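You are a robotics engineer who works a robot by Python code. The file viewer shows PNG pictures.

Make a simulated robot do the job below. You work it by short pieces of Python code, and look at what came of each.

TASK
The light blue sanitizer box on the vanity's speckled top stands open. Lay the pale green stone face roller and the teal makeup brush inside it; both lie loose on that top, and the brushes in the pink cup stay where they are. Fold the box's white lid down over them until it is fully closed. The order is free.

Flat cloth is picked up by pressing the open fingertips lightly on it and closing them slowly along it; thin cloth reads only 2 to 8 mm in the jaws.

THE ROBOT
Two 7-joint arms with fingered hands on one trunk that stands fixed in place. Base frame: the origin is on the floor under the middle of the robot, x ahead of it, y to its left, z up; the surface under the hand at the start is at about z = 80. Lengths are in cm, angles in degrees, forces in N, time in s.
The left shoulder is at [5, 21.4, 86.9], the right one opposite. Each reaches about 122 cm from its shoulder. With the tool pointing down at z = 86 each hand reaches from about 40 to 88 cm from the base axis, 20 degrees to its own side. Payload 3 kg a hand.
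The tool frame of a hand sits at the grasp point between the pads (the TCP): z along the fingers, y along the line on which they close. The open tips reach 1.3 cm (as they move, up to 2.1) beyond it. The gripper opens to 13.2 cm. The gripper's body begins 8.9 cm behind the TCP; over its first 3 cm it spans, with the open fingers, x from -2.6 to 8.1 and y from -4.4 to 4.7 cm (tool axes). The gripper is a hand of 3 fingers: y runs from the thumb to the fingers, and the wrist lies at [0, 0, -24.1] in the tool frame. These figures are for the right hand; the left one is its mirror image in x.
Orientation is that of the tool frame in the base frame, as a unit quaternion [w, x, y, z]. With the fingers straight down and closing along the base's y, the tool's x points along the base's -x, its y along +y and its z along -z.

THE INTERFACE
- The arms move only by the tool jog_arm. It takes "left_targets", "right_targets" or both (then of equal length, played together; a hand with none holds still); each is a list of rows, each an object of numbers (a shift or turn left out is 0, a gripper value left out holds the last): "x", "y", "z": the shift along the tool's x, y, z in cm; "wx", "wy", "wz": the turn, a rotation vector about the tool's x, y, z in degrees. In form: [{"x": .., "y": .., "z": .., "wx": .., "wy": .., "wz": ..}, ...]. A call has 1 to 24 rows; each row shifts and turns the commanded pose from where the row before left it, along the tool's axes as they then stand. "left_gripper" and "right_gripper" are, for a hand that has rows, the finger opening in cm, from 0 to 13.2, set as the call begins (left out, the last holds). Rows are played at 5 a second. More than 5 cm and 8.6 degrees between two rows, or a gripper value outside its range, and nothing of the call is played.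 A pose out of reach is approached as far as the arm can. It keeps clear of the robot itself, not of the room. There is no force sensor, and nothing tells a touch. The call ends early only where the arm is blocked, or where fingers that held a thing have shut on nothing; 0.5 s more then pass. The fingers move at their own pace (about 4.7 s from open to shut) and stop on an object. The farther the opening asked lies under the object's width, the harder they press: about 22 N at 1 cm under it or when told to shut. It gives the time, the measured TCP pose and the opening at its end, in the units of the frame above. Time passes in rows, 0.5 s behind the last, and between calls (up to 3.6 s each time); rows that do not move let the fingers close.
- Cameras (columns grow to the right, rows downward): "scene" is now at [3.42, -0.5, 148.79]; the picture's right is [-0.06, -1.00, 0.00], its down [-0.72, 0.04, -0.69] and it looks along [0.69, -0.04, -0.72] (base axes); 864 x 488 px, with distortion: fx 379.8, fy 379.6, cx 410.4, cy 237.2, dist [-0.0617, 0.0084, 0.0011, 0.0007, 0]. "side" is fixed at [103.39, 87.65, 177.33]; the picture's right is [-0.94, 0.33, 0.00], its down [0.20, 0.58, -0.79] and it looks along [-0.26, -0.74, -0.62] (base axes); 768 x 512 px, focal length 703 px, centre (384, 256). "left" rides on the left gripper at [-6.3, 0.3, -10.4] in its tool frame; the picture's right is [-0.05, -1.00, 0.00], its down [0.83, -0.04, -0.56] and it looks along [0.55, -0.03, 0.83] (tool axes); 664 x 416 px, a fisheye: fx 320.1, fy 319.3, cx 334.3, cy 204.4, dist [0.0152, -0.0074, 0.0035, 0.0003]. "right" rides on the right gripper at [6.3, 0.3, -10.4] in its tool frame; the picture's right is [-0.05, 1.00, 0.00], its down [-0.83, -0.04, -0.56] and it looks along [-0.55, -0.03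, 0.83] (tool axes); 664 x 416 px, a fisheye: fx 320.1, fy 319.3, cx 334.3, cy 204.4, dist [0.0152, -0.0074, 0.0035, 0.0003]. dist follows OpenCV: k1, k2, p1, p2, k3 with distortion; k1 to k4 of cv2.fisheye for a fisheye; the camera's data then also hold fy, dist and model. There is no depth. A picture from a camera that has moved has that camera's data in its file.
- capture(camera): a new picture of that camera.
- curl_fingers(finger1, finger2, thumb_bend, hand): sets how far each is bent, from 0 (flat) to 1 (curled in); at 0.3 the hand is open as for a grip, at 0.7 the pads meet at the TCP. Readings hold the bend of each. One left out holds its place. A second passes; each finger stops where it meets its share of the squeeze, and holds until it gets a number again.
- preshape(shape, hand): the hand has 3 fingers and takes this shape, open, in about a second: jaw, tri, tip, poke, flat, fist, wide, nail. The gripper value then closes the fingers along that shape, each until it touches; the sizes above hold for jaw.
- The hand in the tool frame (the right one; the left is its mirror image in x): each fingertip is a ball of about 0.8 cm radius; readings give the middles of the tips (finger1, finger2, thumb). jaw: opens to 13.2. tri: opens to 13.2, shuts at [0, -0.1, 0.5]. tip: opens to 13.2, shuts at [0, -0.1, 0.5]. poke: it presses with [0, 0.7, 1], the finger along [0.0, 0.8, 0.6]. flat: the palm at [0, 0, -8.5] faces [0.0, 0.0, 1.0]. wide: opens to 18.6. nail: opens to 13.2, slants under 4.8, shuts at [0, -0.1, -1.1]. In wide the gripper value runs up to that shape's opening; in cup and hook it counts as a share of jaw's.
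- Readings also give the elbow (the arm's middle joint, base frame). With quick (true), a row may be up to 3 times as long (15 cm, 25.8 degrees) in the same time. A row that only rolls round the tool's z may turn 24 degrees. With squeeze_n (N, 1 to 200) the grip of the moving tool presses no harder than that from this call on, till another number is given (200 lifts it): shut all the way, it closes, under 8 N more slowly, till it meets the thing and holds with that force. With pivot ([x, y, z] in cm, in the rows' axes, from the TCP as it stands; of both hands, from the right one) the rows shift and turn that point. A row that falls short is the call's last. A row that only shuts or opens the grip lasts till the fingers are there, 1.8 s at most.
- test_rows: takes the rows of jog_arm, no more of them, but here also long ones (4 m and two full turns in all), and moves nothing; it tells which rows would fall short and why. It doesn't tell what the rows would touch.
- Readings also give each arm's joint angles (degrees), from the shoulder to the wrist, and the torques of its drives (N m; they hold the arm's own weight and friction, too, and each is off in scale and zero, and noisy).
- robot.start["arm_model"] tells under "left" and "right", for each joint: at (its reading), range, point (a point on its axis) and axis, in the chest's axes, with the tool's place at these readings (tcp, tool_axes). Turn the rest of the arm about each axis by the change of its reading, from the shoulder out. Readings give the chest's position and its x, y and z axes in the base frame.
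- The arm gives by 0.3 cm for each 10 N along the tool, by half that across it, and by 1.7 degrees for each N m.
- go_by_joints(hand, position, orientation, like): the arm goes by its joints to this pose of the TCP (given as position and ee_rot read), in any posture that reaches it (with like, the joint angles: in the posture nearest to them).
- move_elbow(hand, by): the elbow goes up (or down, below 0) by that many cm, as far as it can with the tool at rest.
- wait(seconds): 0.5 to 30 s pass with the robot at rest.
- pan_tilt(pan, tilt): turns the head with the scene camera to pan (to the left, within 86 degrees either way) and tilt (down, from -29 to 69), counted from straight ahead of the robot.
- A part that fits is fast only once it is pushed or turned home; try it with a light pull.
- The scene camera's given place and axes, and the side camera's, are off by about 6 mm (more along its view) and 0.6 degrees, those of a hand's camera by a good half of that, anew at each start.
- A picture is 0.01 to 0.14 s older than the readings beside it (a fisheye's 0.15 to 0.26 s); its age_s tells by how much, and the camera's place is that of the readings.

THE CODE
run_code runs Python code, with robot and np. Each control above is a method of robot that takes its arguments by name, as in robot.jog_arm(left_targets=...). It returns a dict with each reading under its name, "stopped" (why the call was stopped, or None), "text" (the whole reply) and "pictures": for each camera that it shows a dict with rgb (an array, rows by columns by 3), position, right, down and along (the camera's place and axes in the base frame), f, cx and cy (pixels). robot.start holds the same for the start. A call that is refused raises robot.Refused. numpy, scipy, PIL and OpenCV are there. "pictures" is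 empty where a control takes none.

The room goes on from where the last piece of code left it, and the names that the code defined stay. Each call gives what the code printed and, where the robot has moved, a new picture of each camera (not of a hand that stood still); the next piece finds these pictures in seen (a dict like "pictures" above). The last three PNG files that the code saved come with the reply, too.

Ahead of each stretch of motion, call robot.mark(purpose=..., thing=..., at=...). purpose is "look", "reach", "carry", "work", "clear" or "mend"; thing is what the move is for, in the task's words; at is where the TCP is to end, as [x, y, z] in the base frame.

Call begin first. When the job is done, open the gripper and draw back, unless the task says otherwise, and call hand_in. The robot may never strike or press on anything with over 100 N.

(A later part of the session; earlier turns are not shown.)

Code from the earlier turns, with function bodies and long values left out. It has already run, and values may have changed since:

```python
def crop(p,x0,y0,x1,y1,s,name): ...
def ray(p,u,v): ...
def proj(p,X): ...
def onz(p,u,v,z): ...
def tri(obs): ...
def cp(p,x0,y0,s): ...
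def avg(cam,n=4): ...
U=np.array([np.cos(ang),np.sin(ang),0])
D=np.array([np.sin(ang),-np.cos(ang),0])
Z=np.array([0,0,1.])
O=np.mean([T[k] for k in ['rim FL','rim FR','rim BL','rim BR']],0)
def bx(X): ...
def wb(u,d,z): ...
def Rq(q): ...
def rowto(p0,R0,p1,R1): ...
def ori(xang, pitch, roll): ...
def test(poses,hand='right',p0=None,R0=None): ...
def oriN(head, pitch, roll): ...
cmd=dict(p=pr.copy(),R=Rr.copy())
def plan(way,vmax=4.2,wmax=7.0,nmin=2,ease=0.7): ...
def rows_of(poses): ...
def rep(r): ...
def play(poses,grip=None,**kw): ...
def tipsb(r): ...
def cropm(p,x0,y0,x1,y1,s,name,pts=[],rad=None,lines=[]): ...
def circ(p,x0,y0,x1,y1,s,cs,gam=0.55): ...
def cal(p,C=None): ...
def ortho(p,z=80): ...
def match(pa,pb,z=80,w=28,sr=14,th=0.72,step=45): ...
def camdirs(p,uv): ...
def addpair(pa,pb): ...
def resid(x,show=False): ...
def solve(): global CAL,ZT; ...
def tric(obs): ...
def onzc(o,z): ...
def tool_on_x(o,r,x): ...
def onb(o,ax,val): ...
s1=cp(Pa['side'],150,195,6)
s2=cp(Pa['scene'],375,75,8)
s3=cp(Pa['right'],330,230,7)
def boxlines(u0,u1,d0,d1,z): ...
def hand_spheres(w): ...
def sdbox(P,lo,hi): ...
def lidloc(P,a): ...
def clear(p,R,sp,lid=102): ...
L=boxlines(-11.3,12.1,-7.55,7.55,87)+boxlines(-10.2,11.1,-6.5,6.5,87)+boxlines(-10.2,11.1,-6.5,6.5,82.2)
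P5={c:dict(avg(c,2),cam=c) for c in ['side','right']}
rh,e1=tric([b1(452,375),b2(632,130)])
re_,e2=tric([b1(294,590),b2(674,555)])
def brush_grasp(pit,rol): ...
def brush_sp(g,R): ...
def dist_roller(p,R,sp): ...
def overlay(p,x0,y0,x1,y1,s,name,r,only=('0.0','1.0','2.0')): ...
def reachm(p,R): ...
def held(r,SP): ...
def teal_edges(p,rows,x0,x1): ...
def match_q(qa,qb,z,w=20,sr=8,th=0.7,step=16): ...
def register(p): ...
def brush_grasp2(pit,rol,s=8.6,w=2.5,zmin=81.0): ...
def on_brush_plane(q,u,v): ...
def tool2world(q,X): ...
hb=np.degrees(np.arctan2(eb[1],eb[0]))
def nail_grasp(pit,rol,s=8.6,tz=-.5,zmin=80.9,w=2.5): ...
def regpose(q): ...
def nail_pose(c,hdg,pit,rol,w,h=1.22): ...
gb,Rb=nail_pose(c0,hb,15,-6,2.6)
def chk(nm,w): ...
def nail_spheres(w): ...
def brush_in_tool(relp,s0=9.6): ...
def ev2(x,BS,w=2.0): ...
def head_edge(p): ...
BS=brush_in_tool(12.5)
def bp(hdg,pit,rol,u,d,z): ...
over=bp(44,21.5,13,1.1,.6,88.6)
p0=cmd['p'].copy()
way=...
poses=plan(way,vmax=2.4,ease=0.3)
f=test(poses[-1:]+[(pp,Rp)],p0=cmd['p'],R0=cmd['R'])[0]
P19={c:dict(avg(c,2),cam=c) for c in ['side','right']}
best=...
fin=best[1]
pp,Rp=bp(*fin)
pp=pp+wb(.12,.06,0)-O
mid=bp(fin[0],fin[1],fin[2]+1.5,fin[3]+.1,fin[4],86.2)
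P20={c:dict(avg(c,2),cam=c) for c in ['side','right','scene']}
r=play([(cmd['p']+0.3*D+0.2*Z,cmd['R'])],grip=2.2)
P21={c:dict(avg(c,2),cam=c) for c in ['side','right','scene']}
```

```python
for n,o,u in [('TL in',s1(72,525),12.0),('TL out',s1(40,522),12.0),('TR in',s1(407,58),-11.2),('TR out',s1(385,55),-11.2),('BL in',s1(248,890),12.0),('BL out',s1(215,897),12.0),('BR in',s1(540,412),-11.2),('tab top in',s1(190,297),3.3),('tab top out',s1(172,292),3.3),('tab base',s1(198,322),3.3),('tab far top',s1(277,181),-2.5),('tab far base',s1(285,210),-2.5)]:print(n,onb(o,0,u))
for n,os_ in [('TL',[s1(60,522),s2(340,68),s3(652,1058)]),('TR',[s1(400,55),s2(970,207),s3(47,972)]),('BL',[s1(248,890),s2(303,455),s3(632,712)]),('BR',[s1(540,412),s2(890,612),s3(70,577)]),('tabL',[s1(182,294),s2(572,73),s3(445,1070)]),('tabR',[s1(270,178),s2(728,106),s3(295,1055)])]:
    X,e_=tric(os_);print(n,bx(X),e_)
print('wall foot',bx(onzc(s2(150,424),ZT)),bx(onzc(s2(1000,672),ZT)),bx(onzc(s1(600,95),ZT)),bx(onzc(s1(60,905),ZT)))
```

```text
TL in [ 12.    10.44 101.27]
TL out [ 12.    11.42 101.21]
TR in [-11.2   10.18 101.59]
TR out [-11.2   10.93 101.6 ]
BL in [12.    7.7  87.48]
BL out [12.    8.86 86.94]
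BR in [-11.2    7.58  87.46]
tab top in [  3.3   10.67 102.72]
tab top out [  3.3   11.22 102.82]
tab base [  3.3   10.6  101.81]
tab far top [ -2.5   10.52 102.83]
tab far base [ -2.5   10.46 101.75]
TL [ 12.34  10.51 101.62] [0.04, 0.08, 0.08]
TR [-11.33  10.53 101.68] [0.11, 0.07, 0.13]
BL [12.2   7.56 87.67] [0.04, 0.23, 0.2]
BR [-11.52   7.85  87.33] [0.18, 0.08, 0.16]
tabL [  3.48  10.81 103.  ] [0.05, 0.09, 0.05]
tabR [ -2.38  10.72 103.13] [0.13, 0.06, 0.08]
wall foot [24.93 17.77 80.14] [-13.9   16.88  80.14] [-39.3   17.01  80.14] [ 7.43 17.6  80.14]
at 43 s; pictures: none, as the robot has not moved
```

```python
HG=np.array([7.6,87.15])
def clear2(p,R,sp,lid=100.6):
    c=clear(p,R,sp,lid)
    P=np.array([bx(p+R@np.array(s[0])) for s in sp]);rad=np.array([s[1] for s in sp])
    pan=np.maximum(sdbox(P,[-11.3,-12.7,80],[12.1,-7.5,85.1]),((P[:,2]-85.1)-(P[:,1]+7.55)*.5)/1.118)
    ob={'lid':sdbox(lidloc(P,lid),[-11.5,0,0],[12.3,14.9,1.2]),'tab':sdbox(lidloc(P,lid),[-2.5,14.9,0.1],[3.5,16.3,.8]),'mirror':sdbox(P,[-80,13.7,106.3],[7.2,18,190]),'wall':17-P[:,1],'panel':pan,'start':sdbox(P,[-7.3,-11.2,83],[-3.6,-9,84.6])}
    c.update({k:(round(float((v-rad).min()),2),sp[(v-rad).argmin()][2]) for k,v in ob.items()});return c
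def mn(c): return min((v[0],k,v[1]) for k,v in c.items())
def lidpt(a,r_,t_,u=0.5):
    a=np.radians(a);v=HG+r_*np.array([-np.cos(a),np.sin(a)])+t_*np.array([np.sin(a),np.cos(a)]);return wb(u,*v)
Rh=oriN(58.6,12,49)
hook=lidpt(100.6,16.2,2.7,.7)-Rh@[0,-4.4,.45];preh=hook-4.5*Rh[:,2]
print(bx(hook),bx(preh));print(clear2(hook,Rh,hand_spheres(7)))
ex=[bp(41.5,22,9.5,1.3,1.35,86.5),bp(44,21,15,1.2,0.6,90.5)]
poses1=plan(ex,vmax=2.2,ease=0.5)
for p_,R_ in poses1:print(bx(p_),round(reachm(p_,R_),1),mn(clear2(p_,R_,nail_spheres(2.0))))
sv=dict(cmd);cmd['p'],cmd['R']=poses1[-1]
poses2=plan([(wb(0.6,2.0,97.5),oriN(53,16,36)),(preh,Rh)],vmax=2.2,wmax=5,ease=0.6);cmd.update(sv)
for p_,R_ in poses2:print(bx(p_),round(reachm(p_,R_),1),mn(clear2(p_,R_,hand_spheres(7.5)+nail_spheres(4.8))))
print(test(poses1+poses2+[(hook,Rh)]+[(lidpt(a,16.2,2.2,.7)-Rh@[0,-4.4,.45],Rh) for a in(90,80,70,60)],p0=cmd['p'],R0=cmd['R'])[0])
```

```text
[ 0.61 10.02 99.54] [ -0.33   6.69 102.43]
{'front': (14.21, 'f12.0'), 'back': (8.0, 'f10.0'), 'right': (12.33, 'f10.0'), 'left': (12.17, 'f20.0'), 'floor': (12.82, 'f10.0'), 'tube': (9.78, 'f10.0'), 'lid': (0.63, 'f10.0'), 'tab': (0.08, 'th0.8'), 'mirror': (1.83, 'th1.2'), 'wall': (2.92, 'th0.0'), 'panel': (16.31, 'f12.0'), 'start': (17.78, 'f12.0')}
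[ 1.76  1.64 84.02] 82.2 (0.64, 'back', 'th1.2')
[ 1.69  1.67 85.53] 82.4 (1.16, 'back', 'th1.0')
[ 1.63  1.49 87.3 ] 82.4 (2.48, 'lid', 'th2.0')
[ 1.57  1.17 88.77] 82.1 (3.26, 'lid', 'th2.0')
[ 1.56  1.01 89.37] 81.9 (3.58, 'front', 'f11.2')
[ 1.55  1.01 90.11] 81.8 (1.94, 'lid', 'th0.0')
[ 1.45  1.11 91.89] 81.3 (2.3, 'lid', 'th0.0')
[ 1.25  1.3  93.66] 80.8 (2.6, 'lid', 'th0.0')
[ 0.98  1.58 95.44] 80.3 (2.84, 'lid', 'th0.0')
[ 0.65  1.94 97.24] 79.7 (3.03, 'lid', 'th0.0')
[ 0.32  2.77 99.02] 79.4 (2.79, 'lid', 'th0.0')
[  0.04   4.27 100.56] 79.7 (1.93, 'tab', 'th0.0')
[ -0.21   5.97 101.9 ] 80.3 (1.42, 'tab', 'th0.0')
[ -0.33   6.69 102.43] 80.5 (1.73, 'tab', 'th0.0')
None
at 43 s; pictures: scene, side
```

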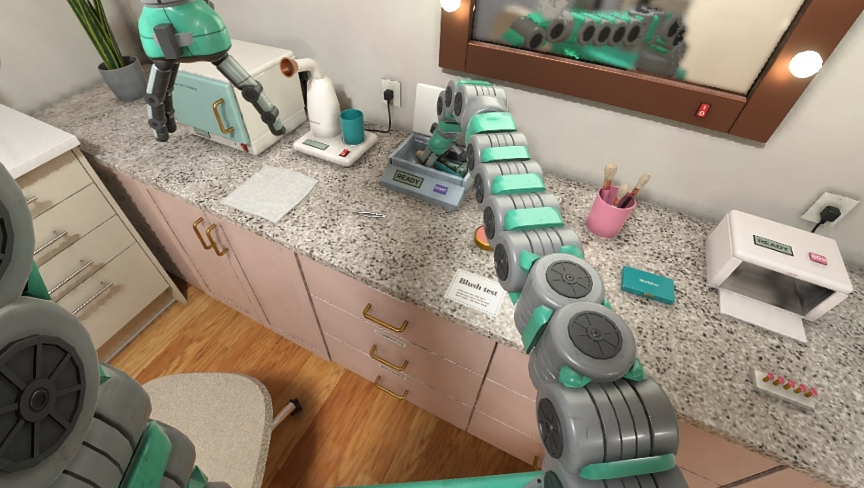

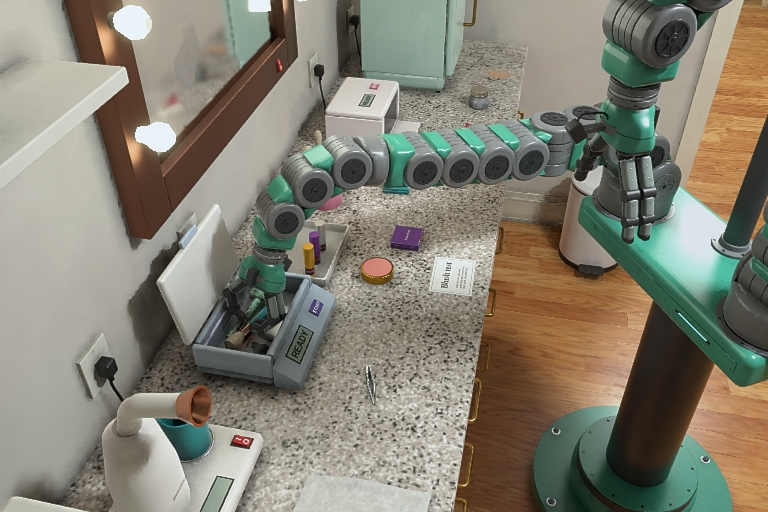

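```python
robot.mark(purpose='clear',thing='teal makeup brush',at=poses1[-1][0].tolist())
r=play(poses1)
if r is not None and r['stopped'] is None:
    robot.mark(purpose='reach',thing="box's white lid",at=hook.tolist())
    r=play(poses2,grip=7,squeeze_n=12)
P22={c:dict(avg(c,2),cam=c) for c in ['side','right','scene']};r22=r
def lidlines(a):
    o=[]
    for (r0,r1,t,u0,u1) in [(0,14.9,0,-11.4,12.2),(14.9,16.3,.1,-2.5,3.5)]:
        c=[lidpt(a,r0,t,u0),lidpt(a,r1,t,u0),lidpt(a,r1,t,u1),lidpt(a,r0,t,u1)];o+=[(c[i],c[(i+1)%4]) for i in range(4)]
    return o
cropm(cal(P22['side']),140,170,345,400,5,'a.png',tipsb(r),.8,lines=lidlines(100.6))
cropm(cal(P22['right']),0,0,664,416,2,'b.png',tipsb(r),.8,lines=lidlines(100.6))
```

```text
5 rows
t 44.4 stopped None p [ 95.37 -13.08  89.29] box [ 1.36  0.74 89.29] err [-0.33 -0.03 -0.08] rot err [-0.15 -0.13 -0.19] w 2.18
 tips tool [[1.17, 2.03, -1.08], [-1.2, 1.93, -1.06], [-0.02, -2.04, -1.1]] bend [0.68, 0.69, 0.53]
 tips base [array([ 92.84, -12.6 ,  89.33]), array([ 94.34, -10.97,  90.17]), array([ 96.29, -14.56,  90.81])]
 tips box [array([ 0.45, -1.68, 89.33]), array([ 2.63, -1.24, 90.17]), array([ 0.57,  2.29, 90.81])]
 q [0.6, 25.4, -3.3, 1.7, 3.7, 23.7, -131.4] tau [-0.61, -26.7, 0.8, -2.41, 0.05, -1.2, 0.05] elbow [58.2, -18.26, 116.26]
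9 rows
t 46.7 stopped None p [ 99.34 -17.61 102.25] box [ -0.44   6.49 102.25] err [-0.23  0.02 -0.18] rot err [-0.07  0.08  0.39] w 7.02
 tips tool [[1.23, 4.41, 0.37], [-1.19, 4.3, 0.42], [0.01, -4.42, 0.33]] bend [0.49, 0.49, 0.47]
 tips base [array([ 96.68, -17.28,  98.52]), array([ 97.7 , -15.11,  98.91]), array([102.05, -19.23, 105.36])]
 tips box [array([-1.53,  4.04, 98.52]), array([ 0.84,  3.79, 98.91]), array([ -0.41,   9.64, 105.36])]
 q [7.0, 20.5, -10.5, 7.0, -19.2, 15.3, -130.2] tau [-0.58, -26.2, 2.07, -5.89, -0.54, -0.77, 0.02] elbow [54.09, -15.48, 123.55]
at 47 s; pictures: scene, right, side, a.png, b.png
```

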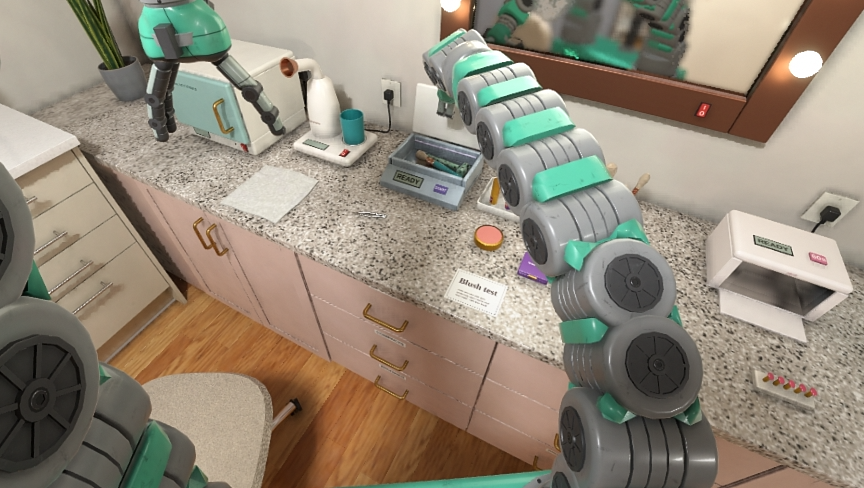

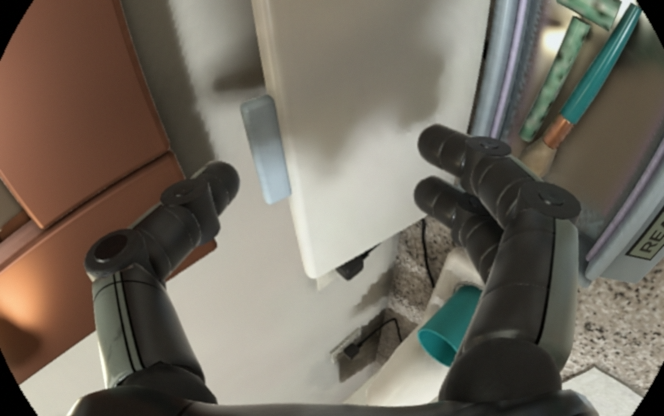

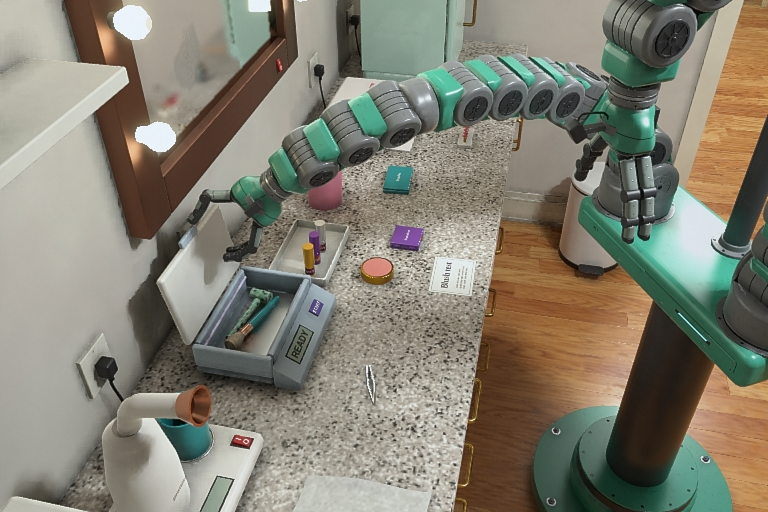

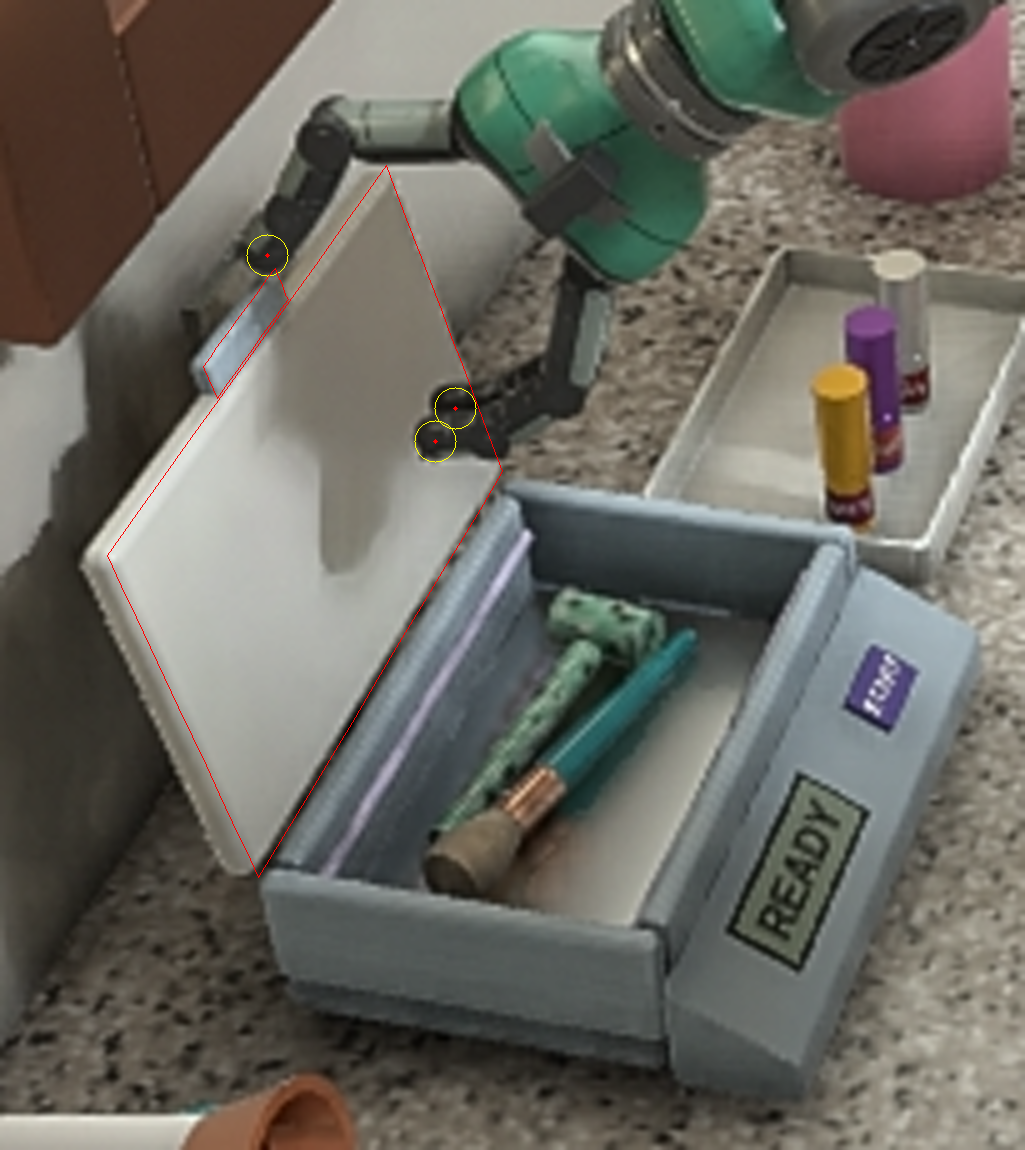

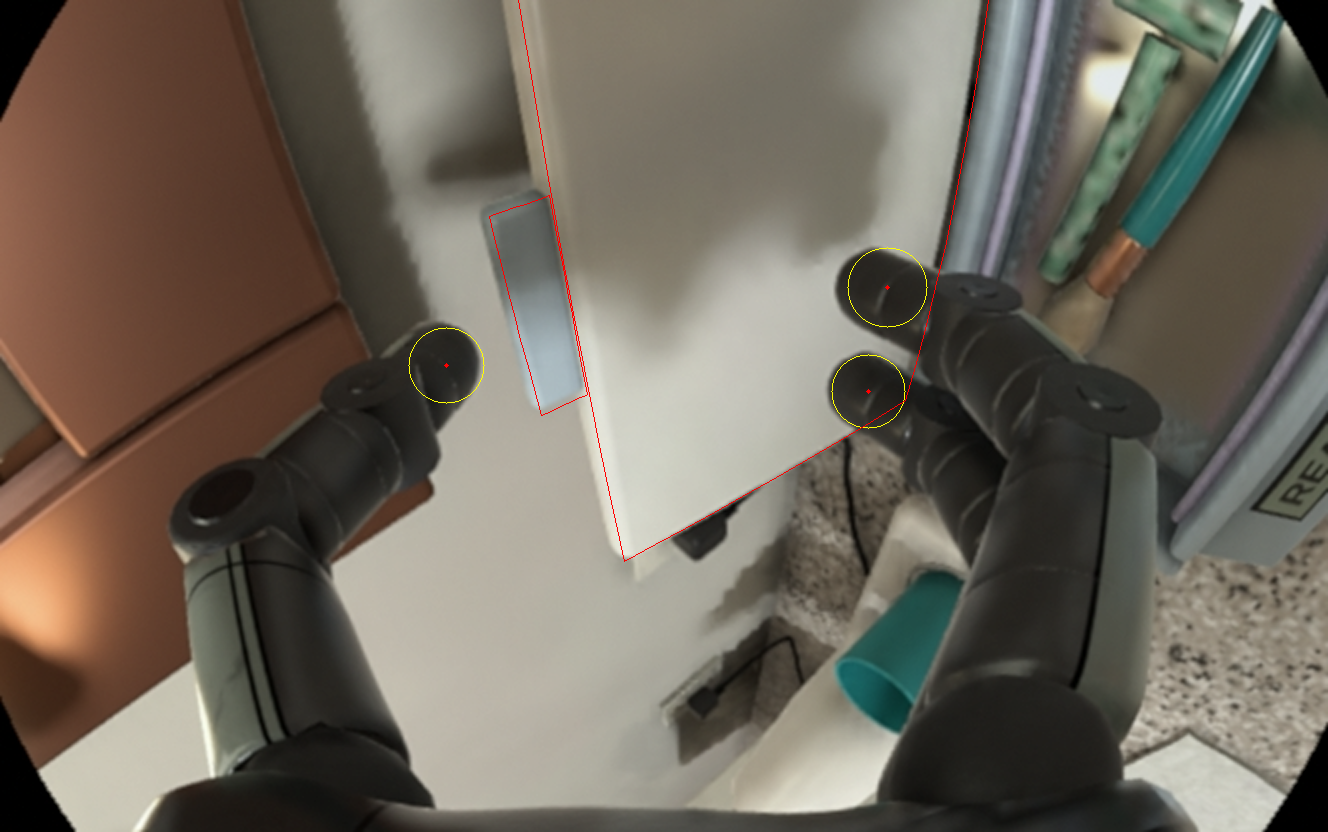

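```python
bias=-0.12*U-0.2*D-0.15*Z
hook=lidpt(100.6,16.3,.8,.5)-Rh@[0,-3.4,-1.1]
print(clear2(hook,Rh,hand_spheres(7)))
robot.mark(purpose='reach',thing="box's white lid",at=hook.tolist())
poses=plan([(hook-bias-1.5*Rh[:,2]-.35*Rh[:,1],Rh),(hook-bias,Rh)],vmax=1.4,ease=0.5)
for p_,R_ in poses:print(bx(p_),mn(clear2(p_+bias,R_,hand_spheres(7))))
r=play(poses)
P23={c:dict(avg(c,2),cam=c) for c in ['side','right']};r23=r
cropm(cal(P23['side']),130,170,300,320,6,'a.png',tipsb(r),.8,lines=lidlines(100.6))
cropm(cal(P23['right']),0,0,664,416,2,'b.png',lines=lidlines(100.6))
```

```text
{'front': (14.34, 'f12.0'), 'back': (8.21, 'f10.0'), 'right': (12.56, 'f10.0'), 'left': (12.23, 'f20.0'), 'floor': (13.03, 'f10.0'), 'tube': (9.98, 'f10.0'), 'lid': (0.71, 'f10.0'), 'tab': (0.22, 'th0.8'), 'mirror': (1.76, 'th1.2'), 'wall': (2.96, 'th0.0'), 'panel': (16.45, 'f12.0'), 'start': (17.91, 'f12.0')}
[ -0.19   7.13 102.33] (1.28, 'tab', 'th0.0')
[  0.15   8.15 101.92] (0.86, 'tab', 'th0.0')
[  0.52   9.23 101.18] (0.5, 'tab', 'th0.0')
[  0.77   9.94 100.31] (0.35, 'tab', 'th0.5')
[ 0.85 10.17 99.9 ] (0.22, 'tab', 'th0.8')
5 rows
t 48.2 stopped None p [103.03 -18.22  99.71] box [ 0.97  9.95 99.71] err [-0.12  0.21 -0.19] rot err [-0.07  0.08  0.39] w 7.02
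 tips tool [[1.23, 4.41, 0.37], [-1.19, 4.3, 0.42], [0.01, -4.42, 0.33]] bend [0.49, 0.49, 0.47]
 tips base [array([100.37, -17.89,  95.98]), array([101.39, -15.72,  96.37]), array([105.74, -19.84, 102.82])]
 tips box [array([-0.13,  7.51, 95.98]), array([ 2.25,  7.25, 96.37]), array([  1.  ,  13.11, 102.82])]
 q [4.8, 24.5, -8.2, 2.3, -21.3, 17.7, -134.8] tau [-0.29, -25.88, 0.9, -8.39, -0.53, -0.54, 0.02] elbow [57.3, -16.03, 117.82]
at 48 s; pictures: scene, right, side, a.png, b.png
```

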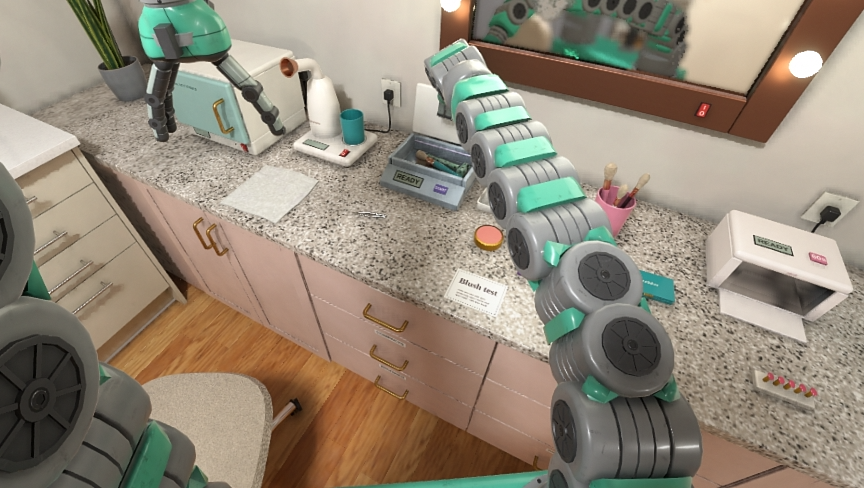

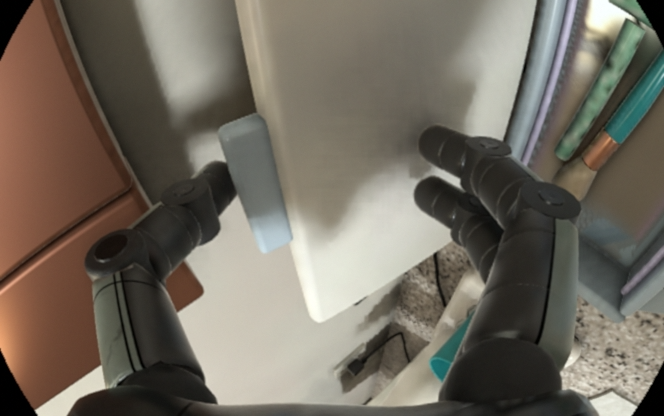

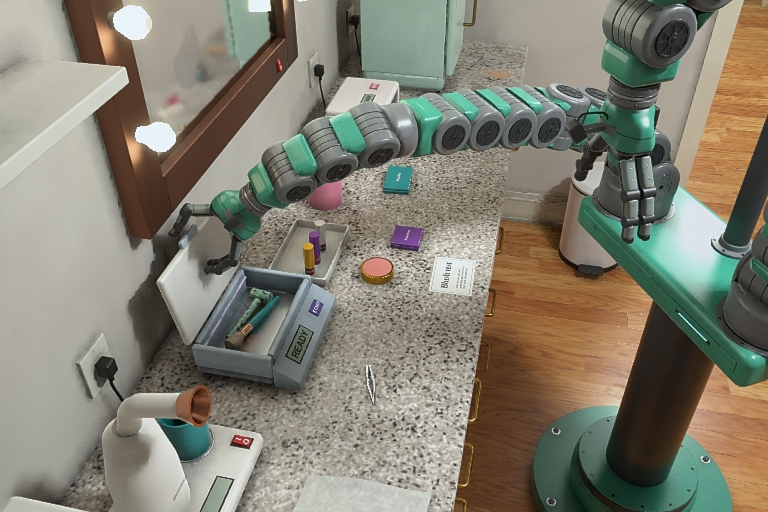

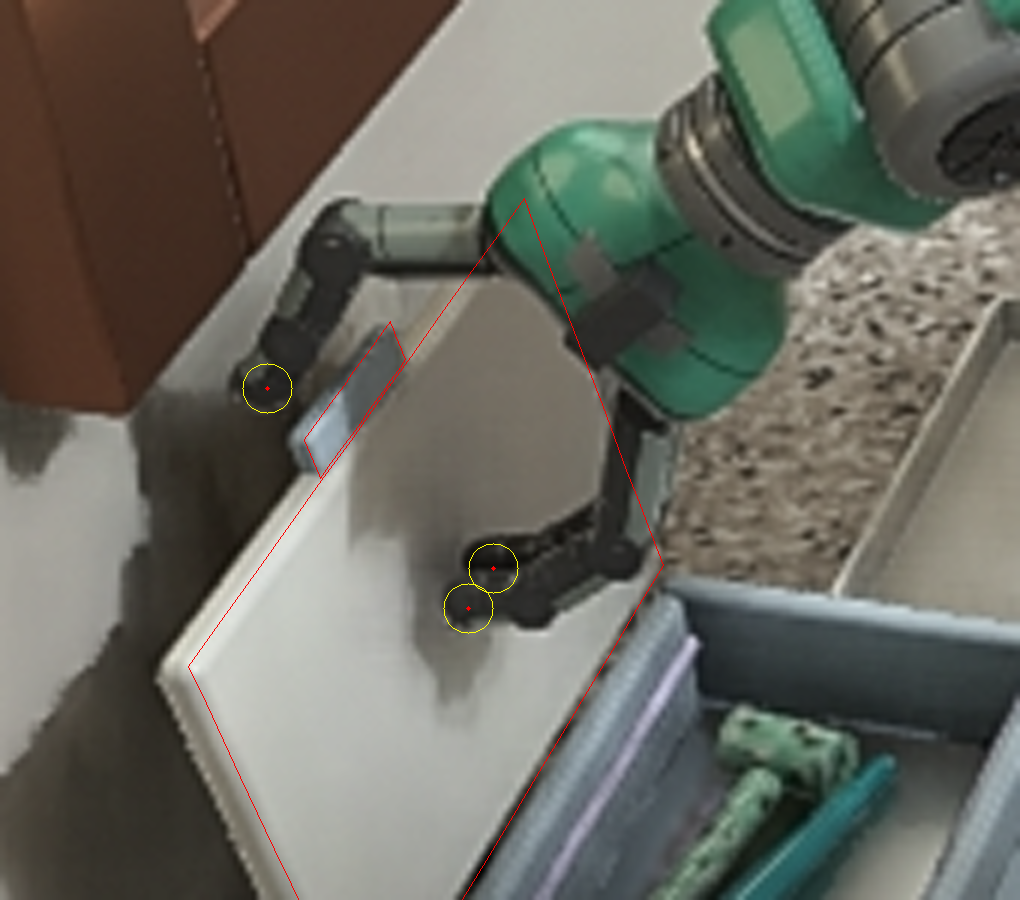

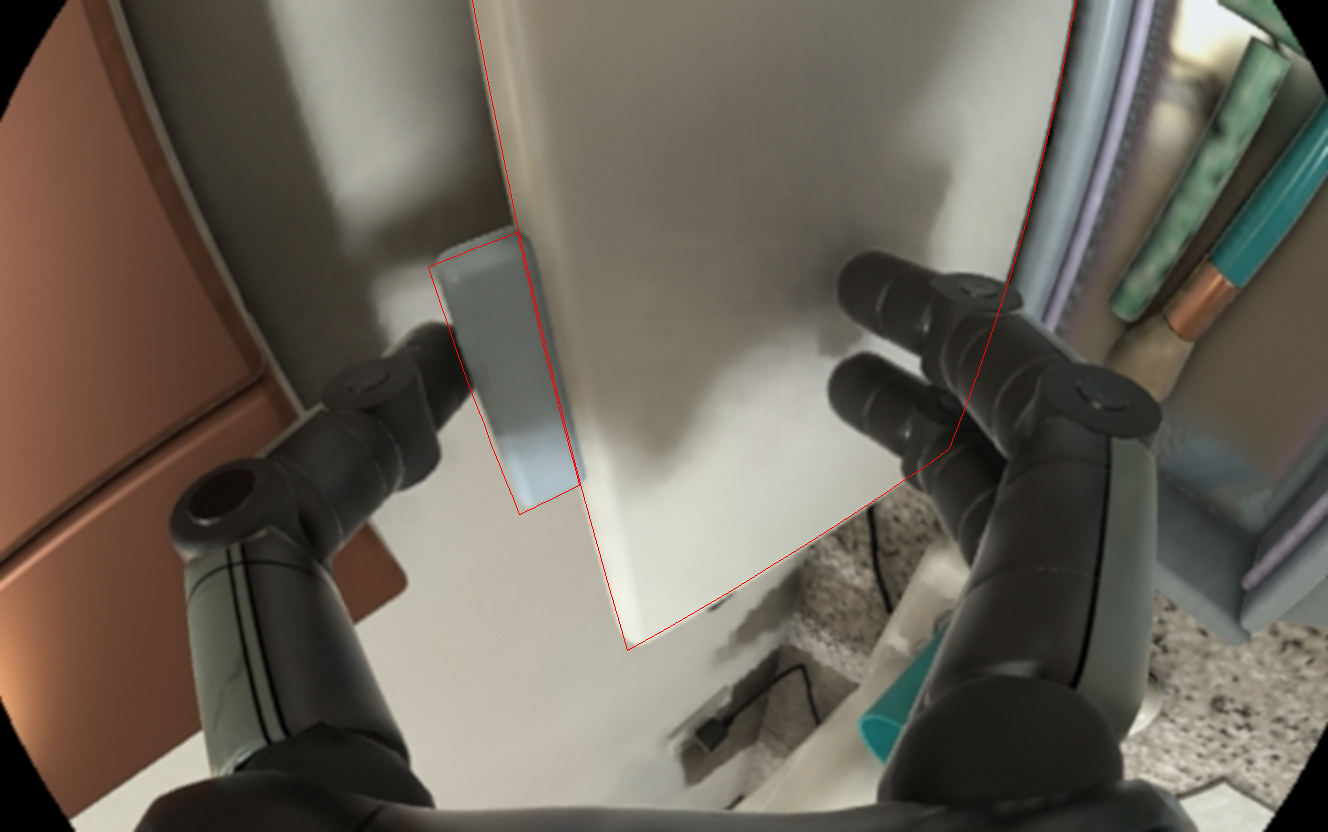

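```python
def arcpose(a,R,w,r_=15.4,t_=1.9,u=.7): return lidpt(a,r_,t_,u)-R@[0,-.9-w/2,-1.2]-bias,R
angs=[95,93,90,86,81.5,77,72,67,62,58,55]
poses=[arcpose(a,Rh,4.0,r_=np.interp(a,[80,95],[15.35,15.65])) for a in angs]
print(bx(cmd['p']))
for a,(p_,R_) in zip(angs,poses):
    sp=nail_spheres(4.0);print(a,bx(p_),mn(clear2(p_+bias,R_,sp[:30],a)),mn(clear2(p_+bias,R_,sp[30:45],a)),mn(clear2(p_+bias,R_,sp[45:],a)))
robot.mark(purpose='work',thing="box's white lid",at=poses[-1][0].tolist())
r=play(poses,grip=4.0,squeeze_n=10)
P24={c:dict(avg(c,2),cam=c) for c in ['side','right']};r24=r
cropm(cal(P24['side']),150,170,345,400,5,'a.png',tipsb(r),.8,lines=lidlines(55)+L[:4])
cropm(cal(P24['right']),0,0,664,416,2,'b.png',lines=lidlines(55))
```

```text
[ 0.85 10.17 99.9 ]
95 [ 1.07 10.04 99.77] (0.19, 'lid', 'f10.0') (0.06, 'lid', 'th0.0') (5.19, 'lid', 'cam')
93 [ 1.07  9.5  99.83] (0.36, 'lid', 'f10.0') (0.03, 'lid', 'th0.0') (5.22, 'lid', 'cam')
90 [ 1.07  8.68 99.89] (0.6, 'lid', 'f10.0') (-0.01, 'lid', 'th0.0') (5.23, 'tab', 'body')
86 [ 1.07  7.6  99.91] (0.92, 'lid', 'f10.0') (-0.07, 'lid', 'th0.0') (5.22, 'tab', 'body')
81.5 [ 1.07  6.39 99.83] (1.25, 'lid', 'f10.0') (-0.12, 'lid', 'th0.0') (5.21, 'tab', 'body')
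77 [ 1.07  5.18 99.73] (1.56, 'lid', 'f10.0') (-0.14, 'lid', 'th0.0') (5.25, 'tab', 'body')
72 [ 1.07  3.85 99.53] (1.87, 'lid', 'f10.0') (-0.14, 'lid', 'th0.0') (5.34, 'tab', 'body')
67 [ 1.07  2.53 99.21] (2.14, 'lid', 'f10.0') (-0.14, 'lid', 'th0.0') (5.44, 'tab', 'body')
62 [ 1.07  1.25 98.79] (2.38, 'lid', 'f10.0') (-0.14, 'lid', 'th0.0') (5.56, 'tab', 'body')
58 [ 1.07  0.26 98.37] (2.54, 'lid', 'f10.0') (-0.14, 'lid', 'th0.0') (5.66, 'tab', 'body')
55 [ 1.07 -0.46 98.01] (2.65, 'lid', 'f10.0') (-0.14, 'lid', 'th0.0') (5.74, 'tab', 'body')
11 rows
t 50.9 stopped None p [ 94.22 -12.7   97.95] box [ 1.09 -0.44 97.95] err [ 0.03  0.   -0.06] rot err [ 0.04 -0.16  0.32] w 4.11
 tips tool [[1.18, 2.8, -1.01], [-1.17, 2.81, -1.13], [-0.01, -3.13, -1.24]] bend [0.62, 0.62, 0.42]
 tips base [array([ 91.47, -12.6 ,  96.32]), array([ 92.26, -10.42,  96.72]), array([ 95.05, -13.52, 101.11])]
 tips box [array([-0.26, -2.84, 96.32]), array([ 2.01, -3.3 , 96.72]), array([  0.82,   0.69, 101.11])]
 q [5.0, 17.5, -13.9, 13.1, -24.0, 11.0, -114.2] tau [-0.51, -19.19, 3.44, -2.8, -0.3, 0.09, -0.01] elbow [49.84, -10.4, 125.08]
at 51 s; pictures: scene, right, side, a.png, b.png
```

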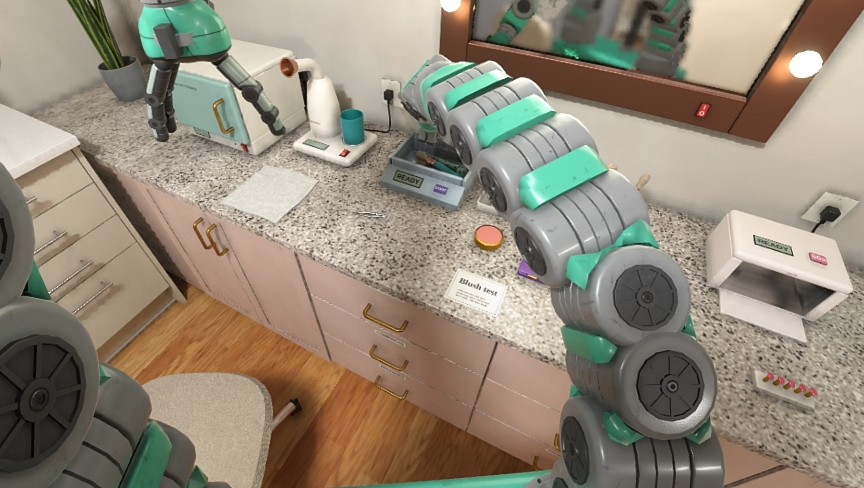

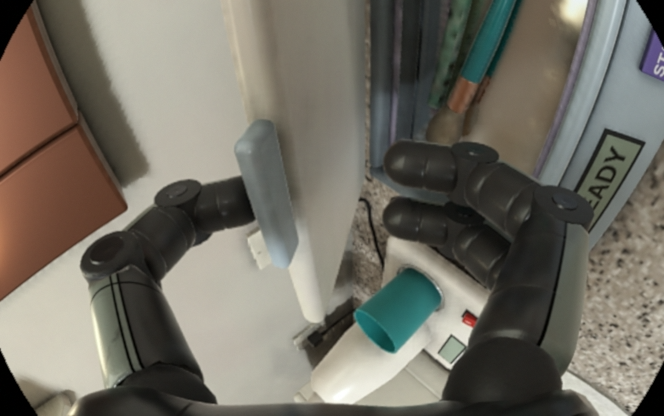

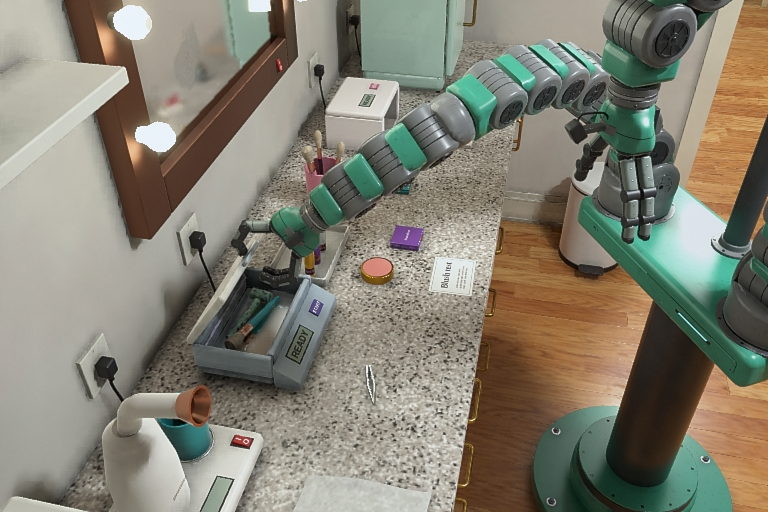

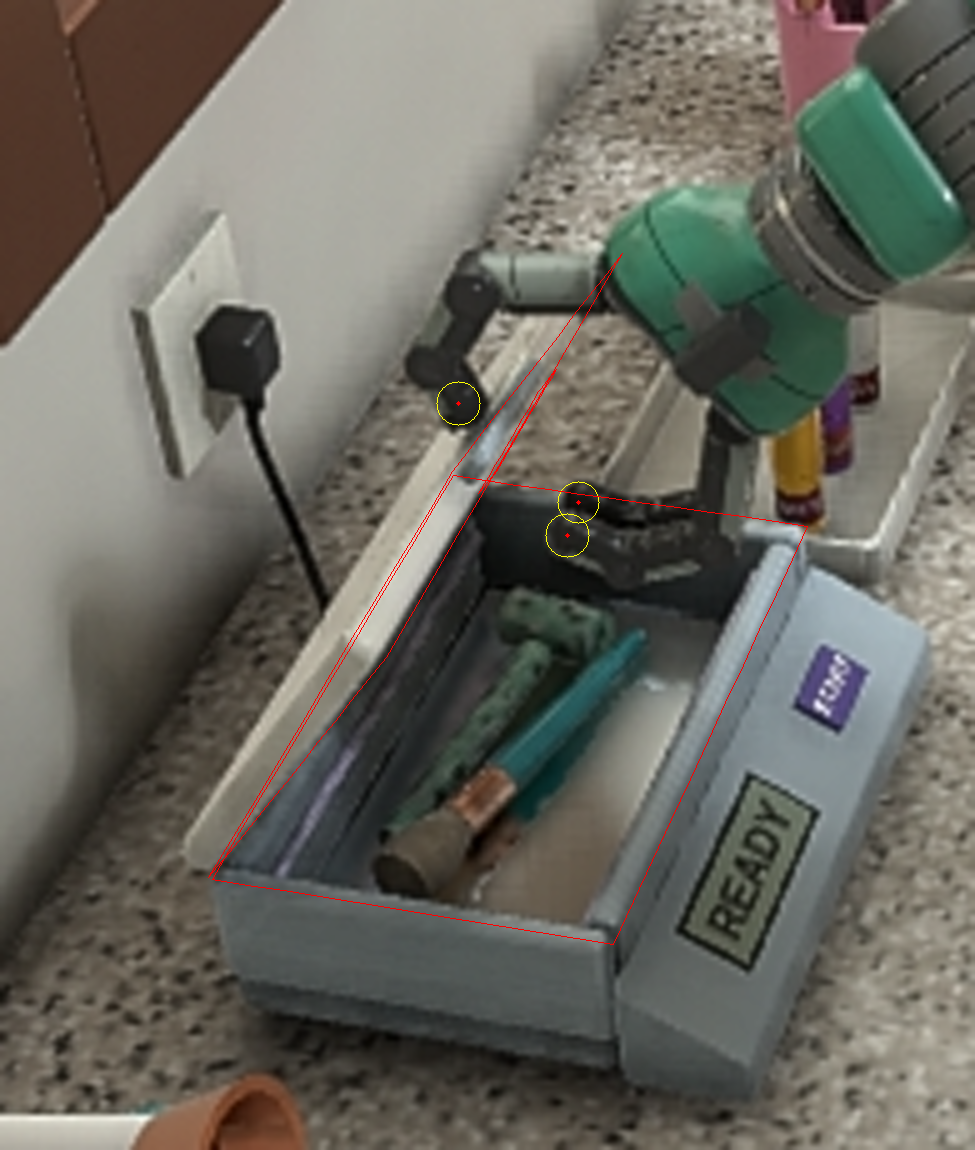

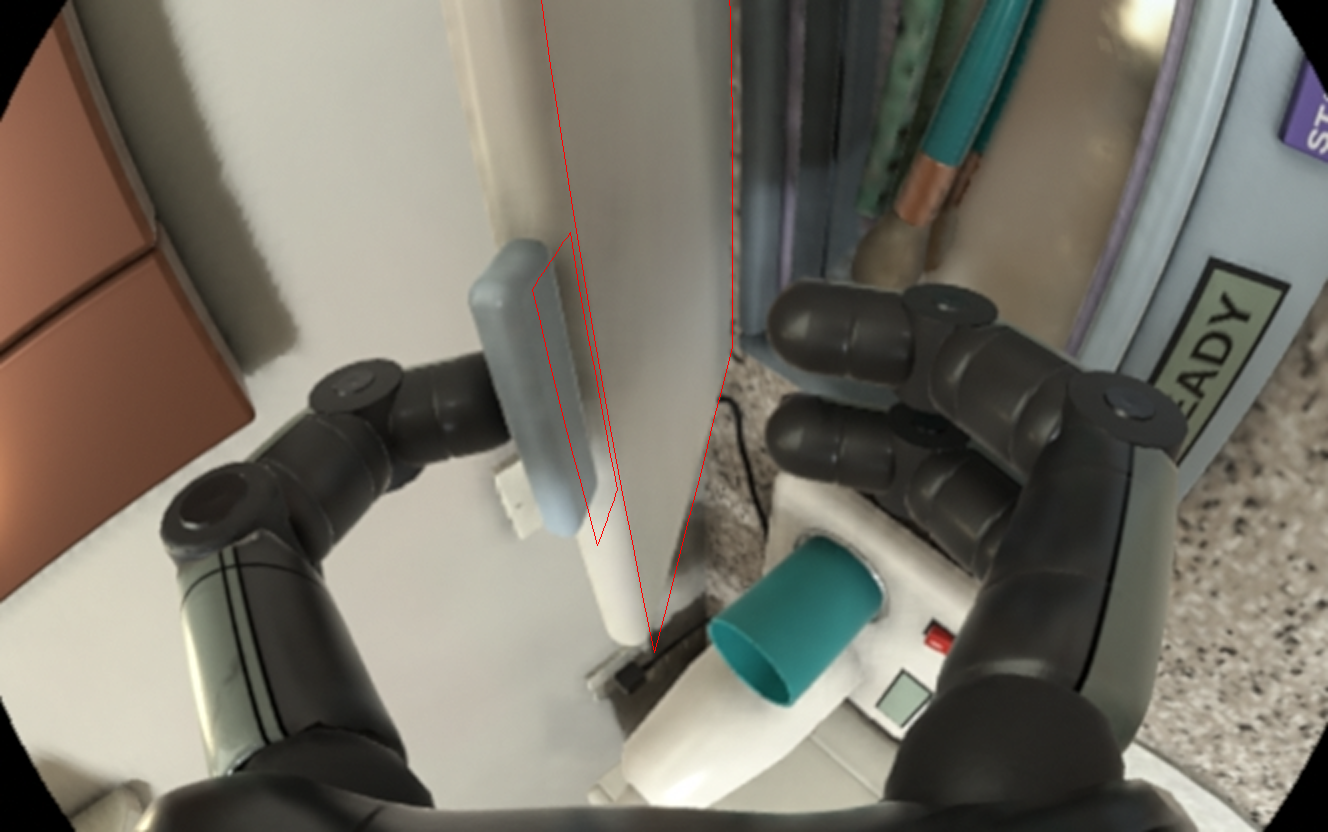

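```python
bias=np.array([0,0,-.08])
angs=[53,49.5,45,40,35,30,25,20,15.5,11,7,4,1.8,.6,0]
poses=[arcpose(a,oriN(58.6,np.interp(a,[0,55],[6,12]),np.interp(a,[0,25,55],[33,42,49])),4.0,r_=np.interp(a,[0,55],[15.15,15.35]),t_=2.05) for a in angs]
for a,(p_,R_) in zip(angs,poses):
    sp=nail_spheres(4.0);c_=clear2(p_+bias,R_,sp[:30],a);print(a,bx(p_),mn(c_),c_['start'],mn(clear2(p_+bias,R_,sp[45:],a)))
robot.mark(purpose='work',thing="box's white lid",at=poses[-1][0].tolist())
r=play(poses)
P25={c:dict(avg(c,3),cam=c) for c in ['side','right','scene']};r25=r
cropm(cal(P25['side']),180,220,370,400,6,'a.png')
cropm(cal(P25['right']),0,0,664,416,2,'b.png')
crop(P25['scene'],375,100,510,215,7,'c.png')
```

```text
53 [ 0.95 -1.04 97.77] (2.58, 'lid', 'f10.0') (11.16, 'f11.2') (5.8, 'tab', 'body')
49.5 [ 0.94 -1.88 97.28] (2.68, 'lid', 'f10.0') (10.59, 'f11.0') (5.94, 'tab', 'body')
45 [ 0.93 -2.91 96.59] (2.77, 'lid', 'f10.0') (9.86, 'f11.0') (6.1, 'tab', 'body')
40 [ 0.92 -3.99 95.74] (2.83, 'lid', 'f10.0') (9.08, 'f11.0') (6.24, 'tab', 'body')
35 [ 0.9  -4.99 94.8 ] (2.8, 'tab', 'f20.0') (8.3, 'f11.0') (6.39, 'tab', 'body')
30 [ 0.89 -5.89 93.79] (2.71, 'tab', 'f20.0') (7.45, 'f11.0') (6.55, 'tab', 'body')
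25 [ 0.88 -6.71 92.71] (2.64, 'tab', 'f20.0') (6.56, 'f10.8') (6.72, 'tab', 'body')
20 [ 0.87 -7.45 91.58] (2.61, 'tab', 'f20.0') (5.65, 'f10.0') (6.91, 'tab', 'body')
15.5 [ 0.86 -8.03 90.53] (2.62, 'tab', 'f10.0') (4.82, 'f10.0') (7.09, 'tab', 'body')
11 [ 0.85 -8.52 89.45] (2.65, 'tab', 'f10.0') (4.01, 'f10.0') (7.26, 'tab', 'body')
7 [ 0.84 -8.88 88.46] (2.7, 'tab', 'f10.0') (3.38, 'f10.0') (7.42, 'tab', 'body')
4 [ 0.83 -9.1  87.71] (2.52, 'panel', 'f10.0') (2.99, 'f10.0') (7.54, 'tab', 'body')
1.8 [ 0.83 -9.24 87.16] (2.13, 'panel', 'f10.0') (2.76, 'f10.0') (7.62, 'tab', 'body')
0.6 [ 0.83 -9.3  86.85] (1.91, 'panel', 'f10.0') (2.66, 'f10.0') (7.67, 'tab', 'body')
0 [ 0.83 -9.33 86.7 ] (1.8, 'panel', 'f10.0') (2.62, 'f10.0') (7.69, 'tab', 'body')
15 rows
t 54.4 stopped None p [86.33 -8.23 86.8 ] box [ 0.79 -9.51 86.8 ] err [-0.17  0.06  0.1 ] rot err [ 0.16 -0.25 -0.03] w 4.02
 tips tool [[1.18, 2.8, -1.01], [-1.17, 2.81, -1.13], [-0.02, -2.96, -1.24]] bend [0.62, 0.62, 0.44]
 tips base [array([83.25, -7.85, 86.  ]), array([84.28, -5.76, 86.31]), array([87.81, -9.27, 89.45])]
 tips box [array([ -0.49, -12.33,  86.  ]), array([  1.83, -12.54,  86.31]), array([ 0.68, -7.7 , 89.45])]
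 q [-3.3, 18.3, -10.8, 14.7, -16.4, 13.5, -116.3] tau [0.09, -15.76, 2.37, -1.06, -0.3, 0.56, 0.03] elbow [49.93, -7.41, 122.9]
at 54 s; pictures: scene, right, side, a.png, b.png, c.png
```

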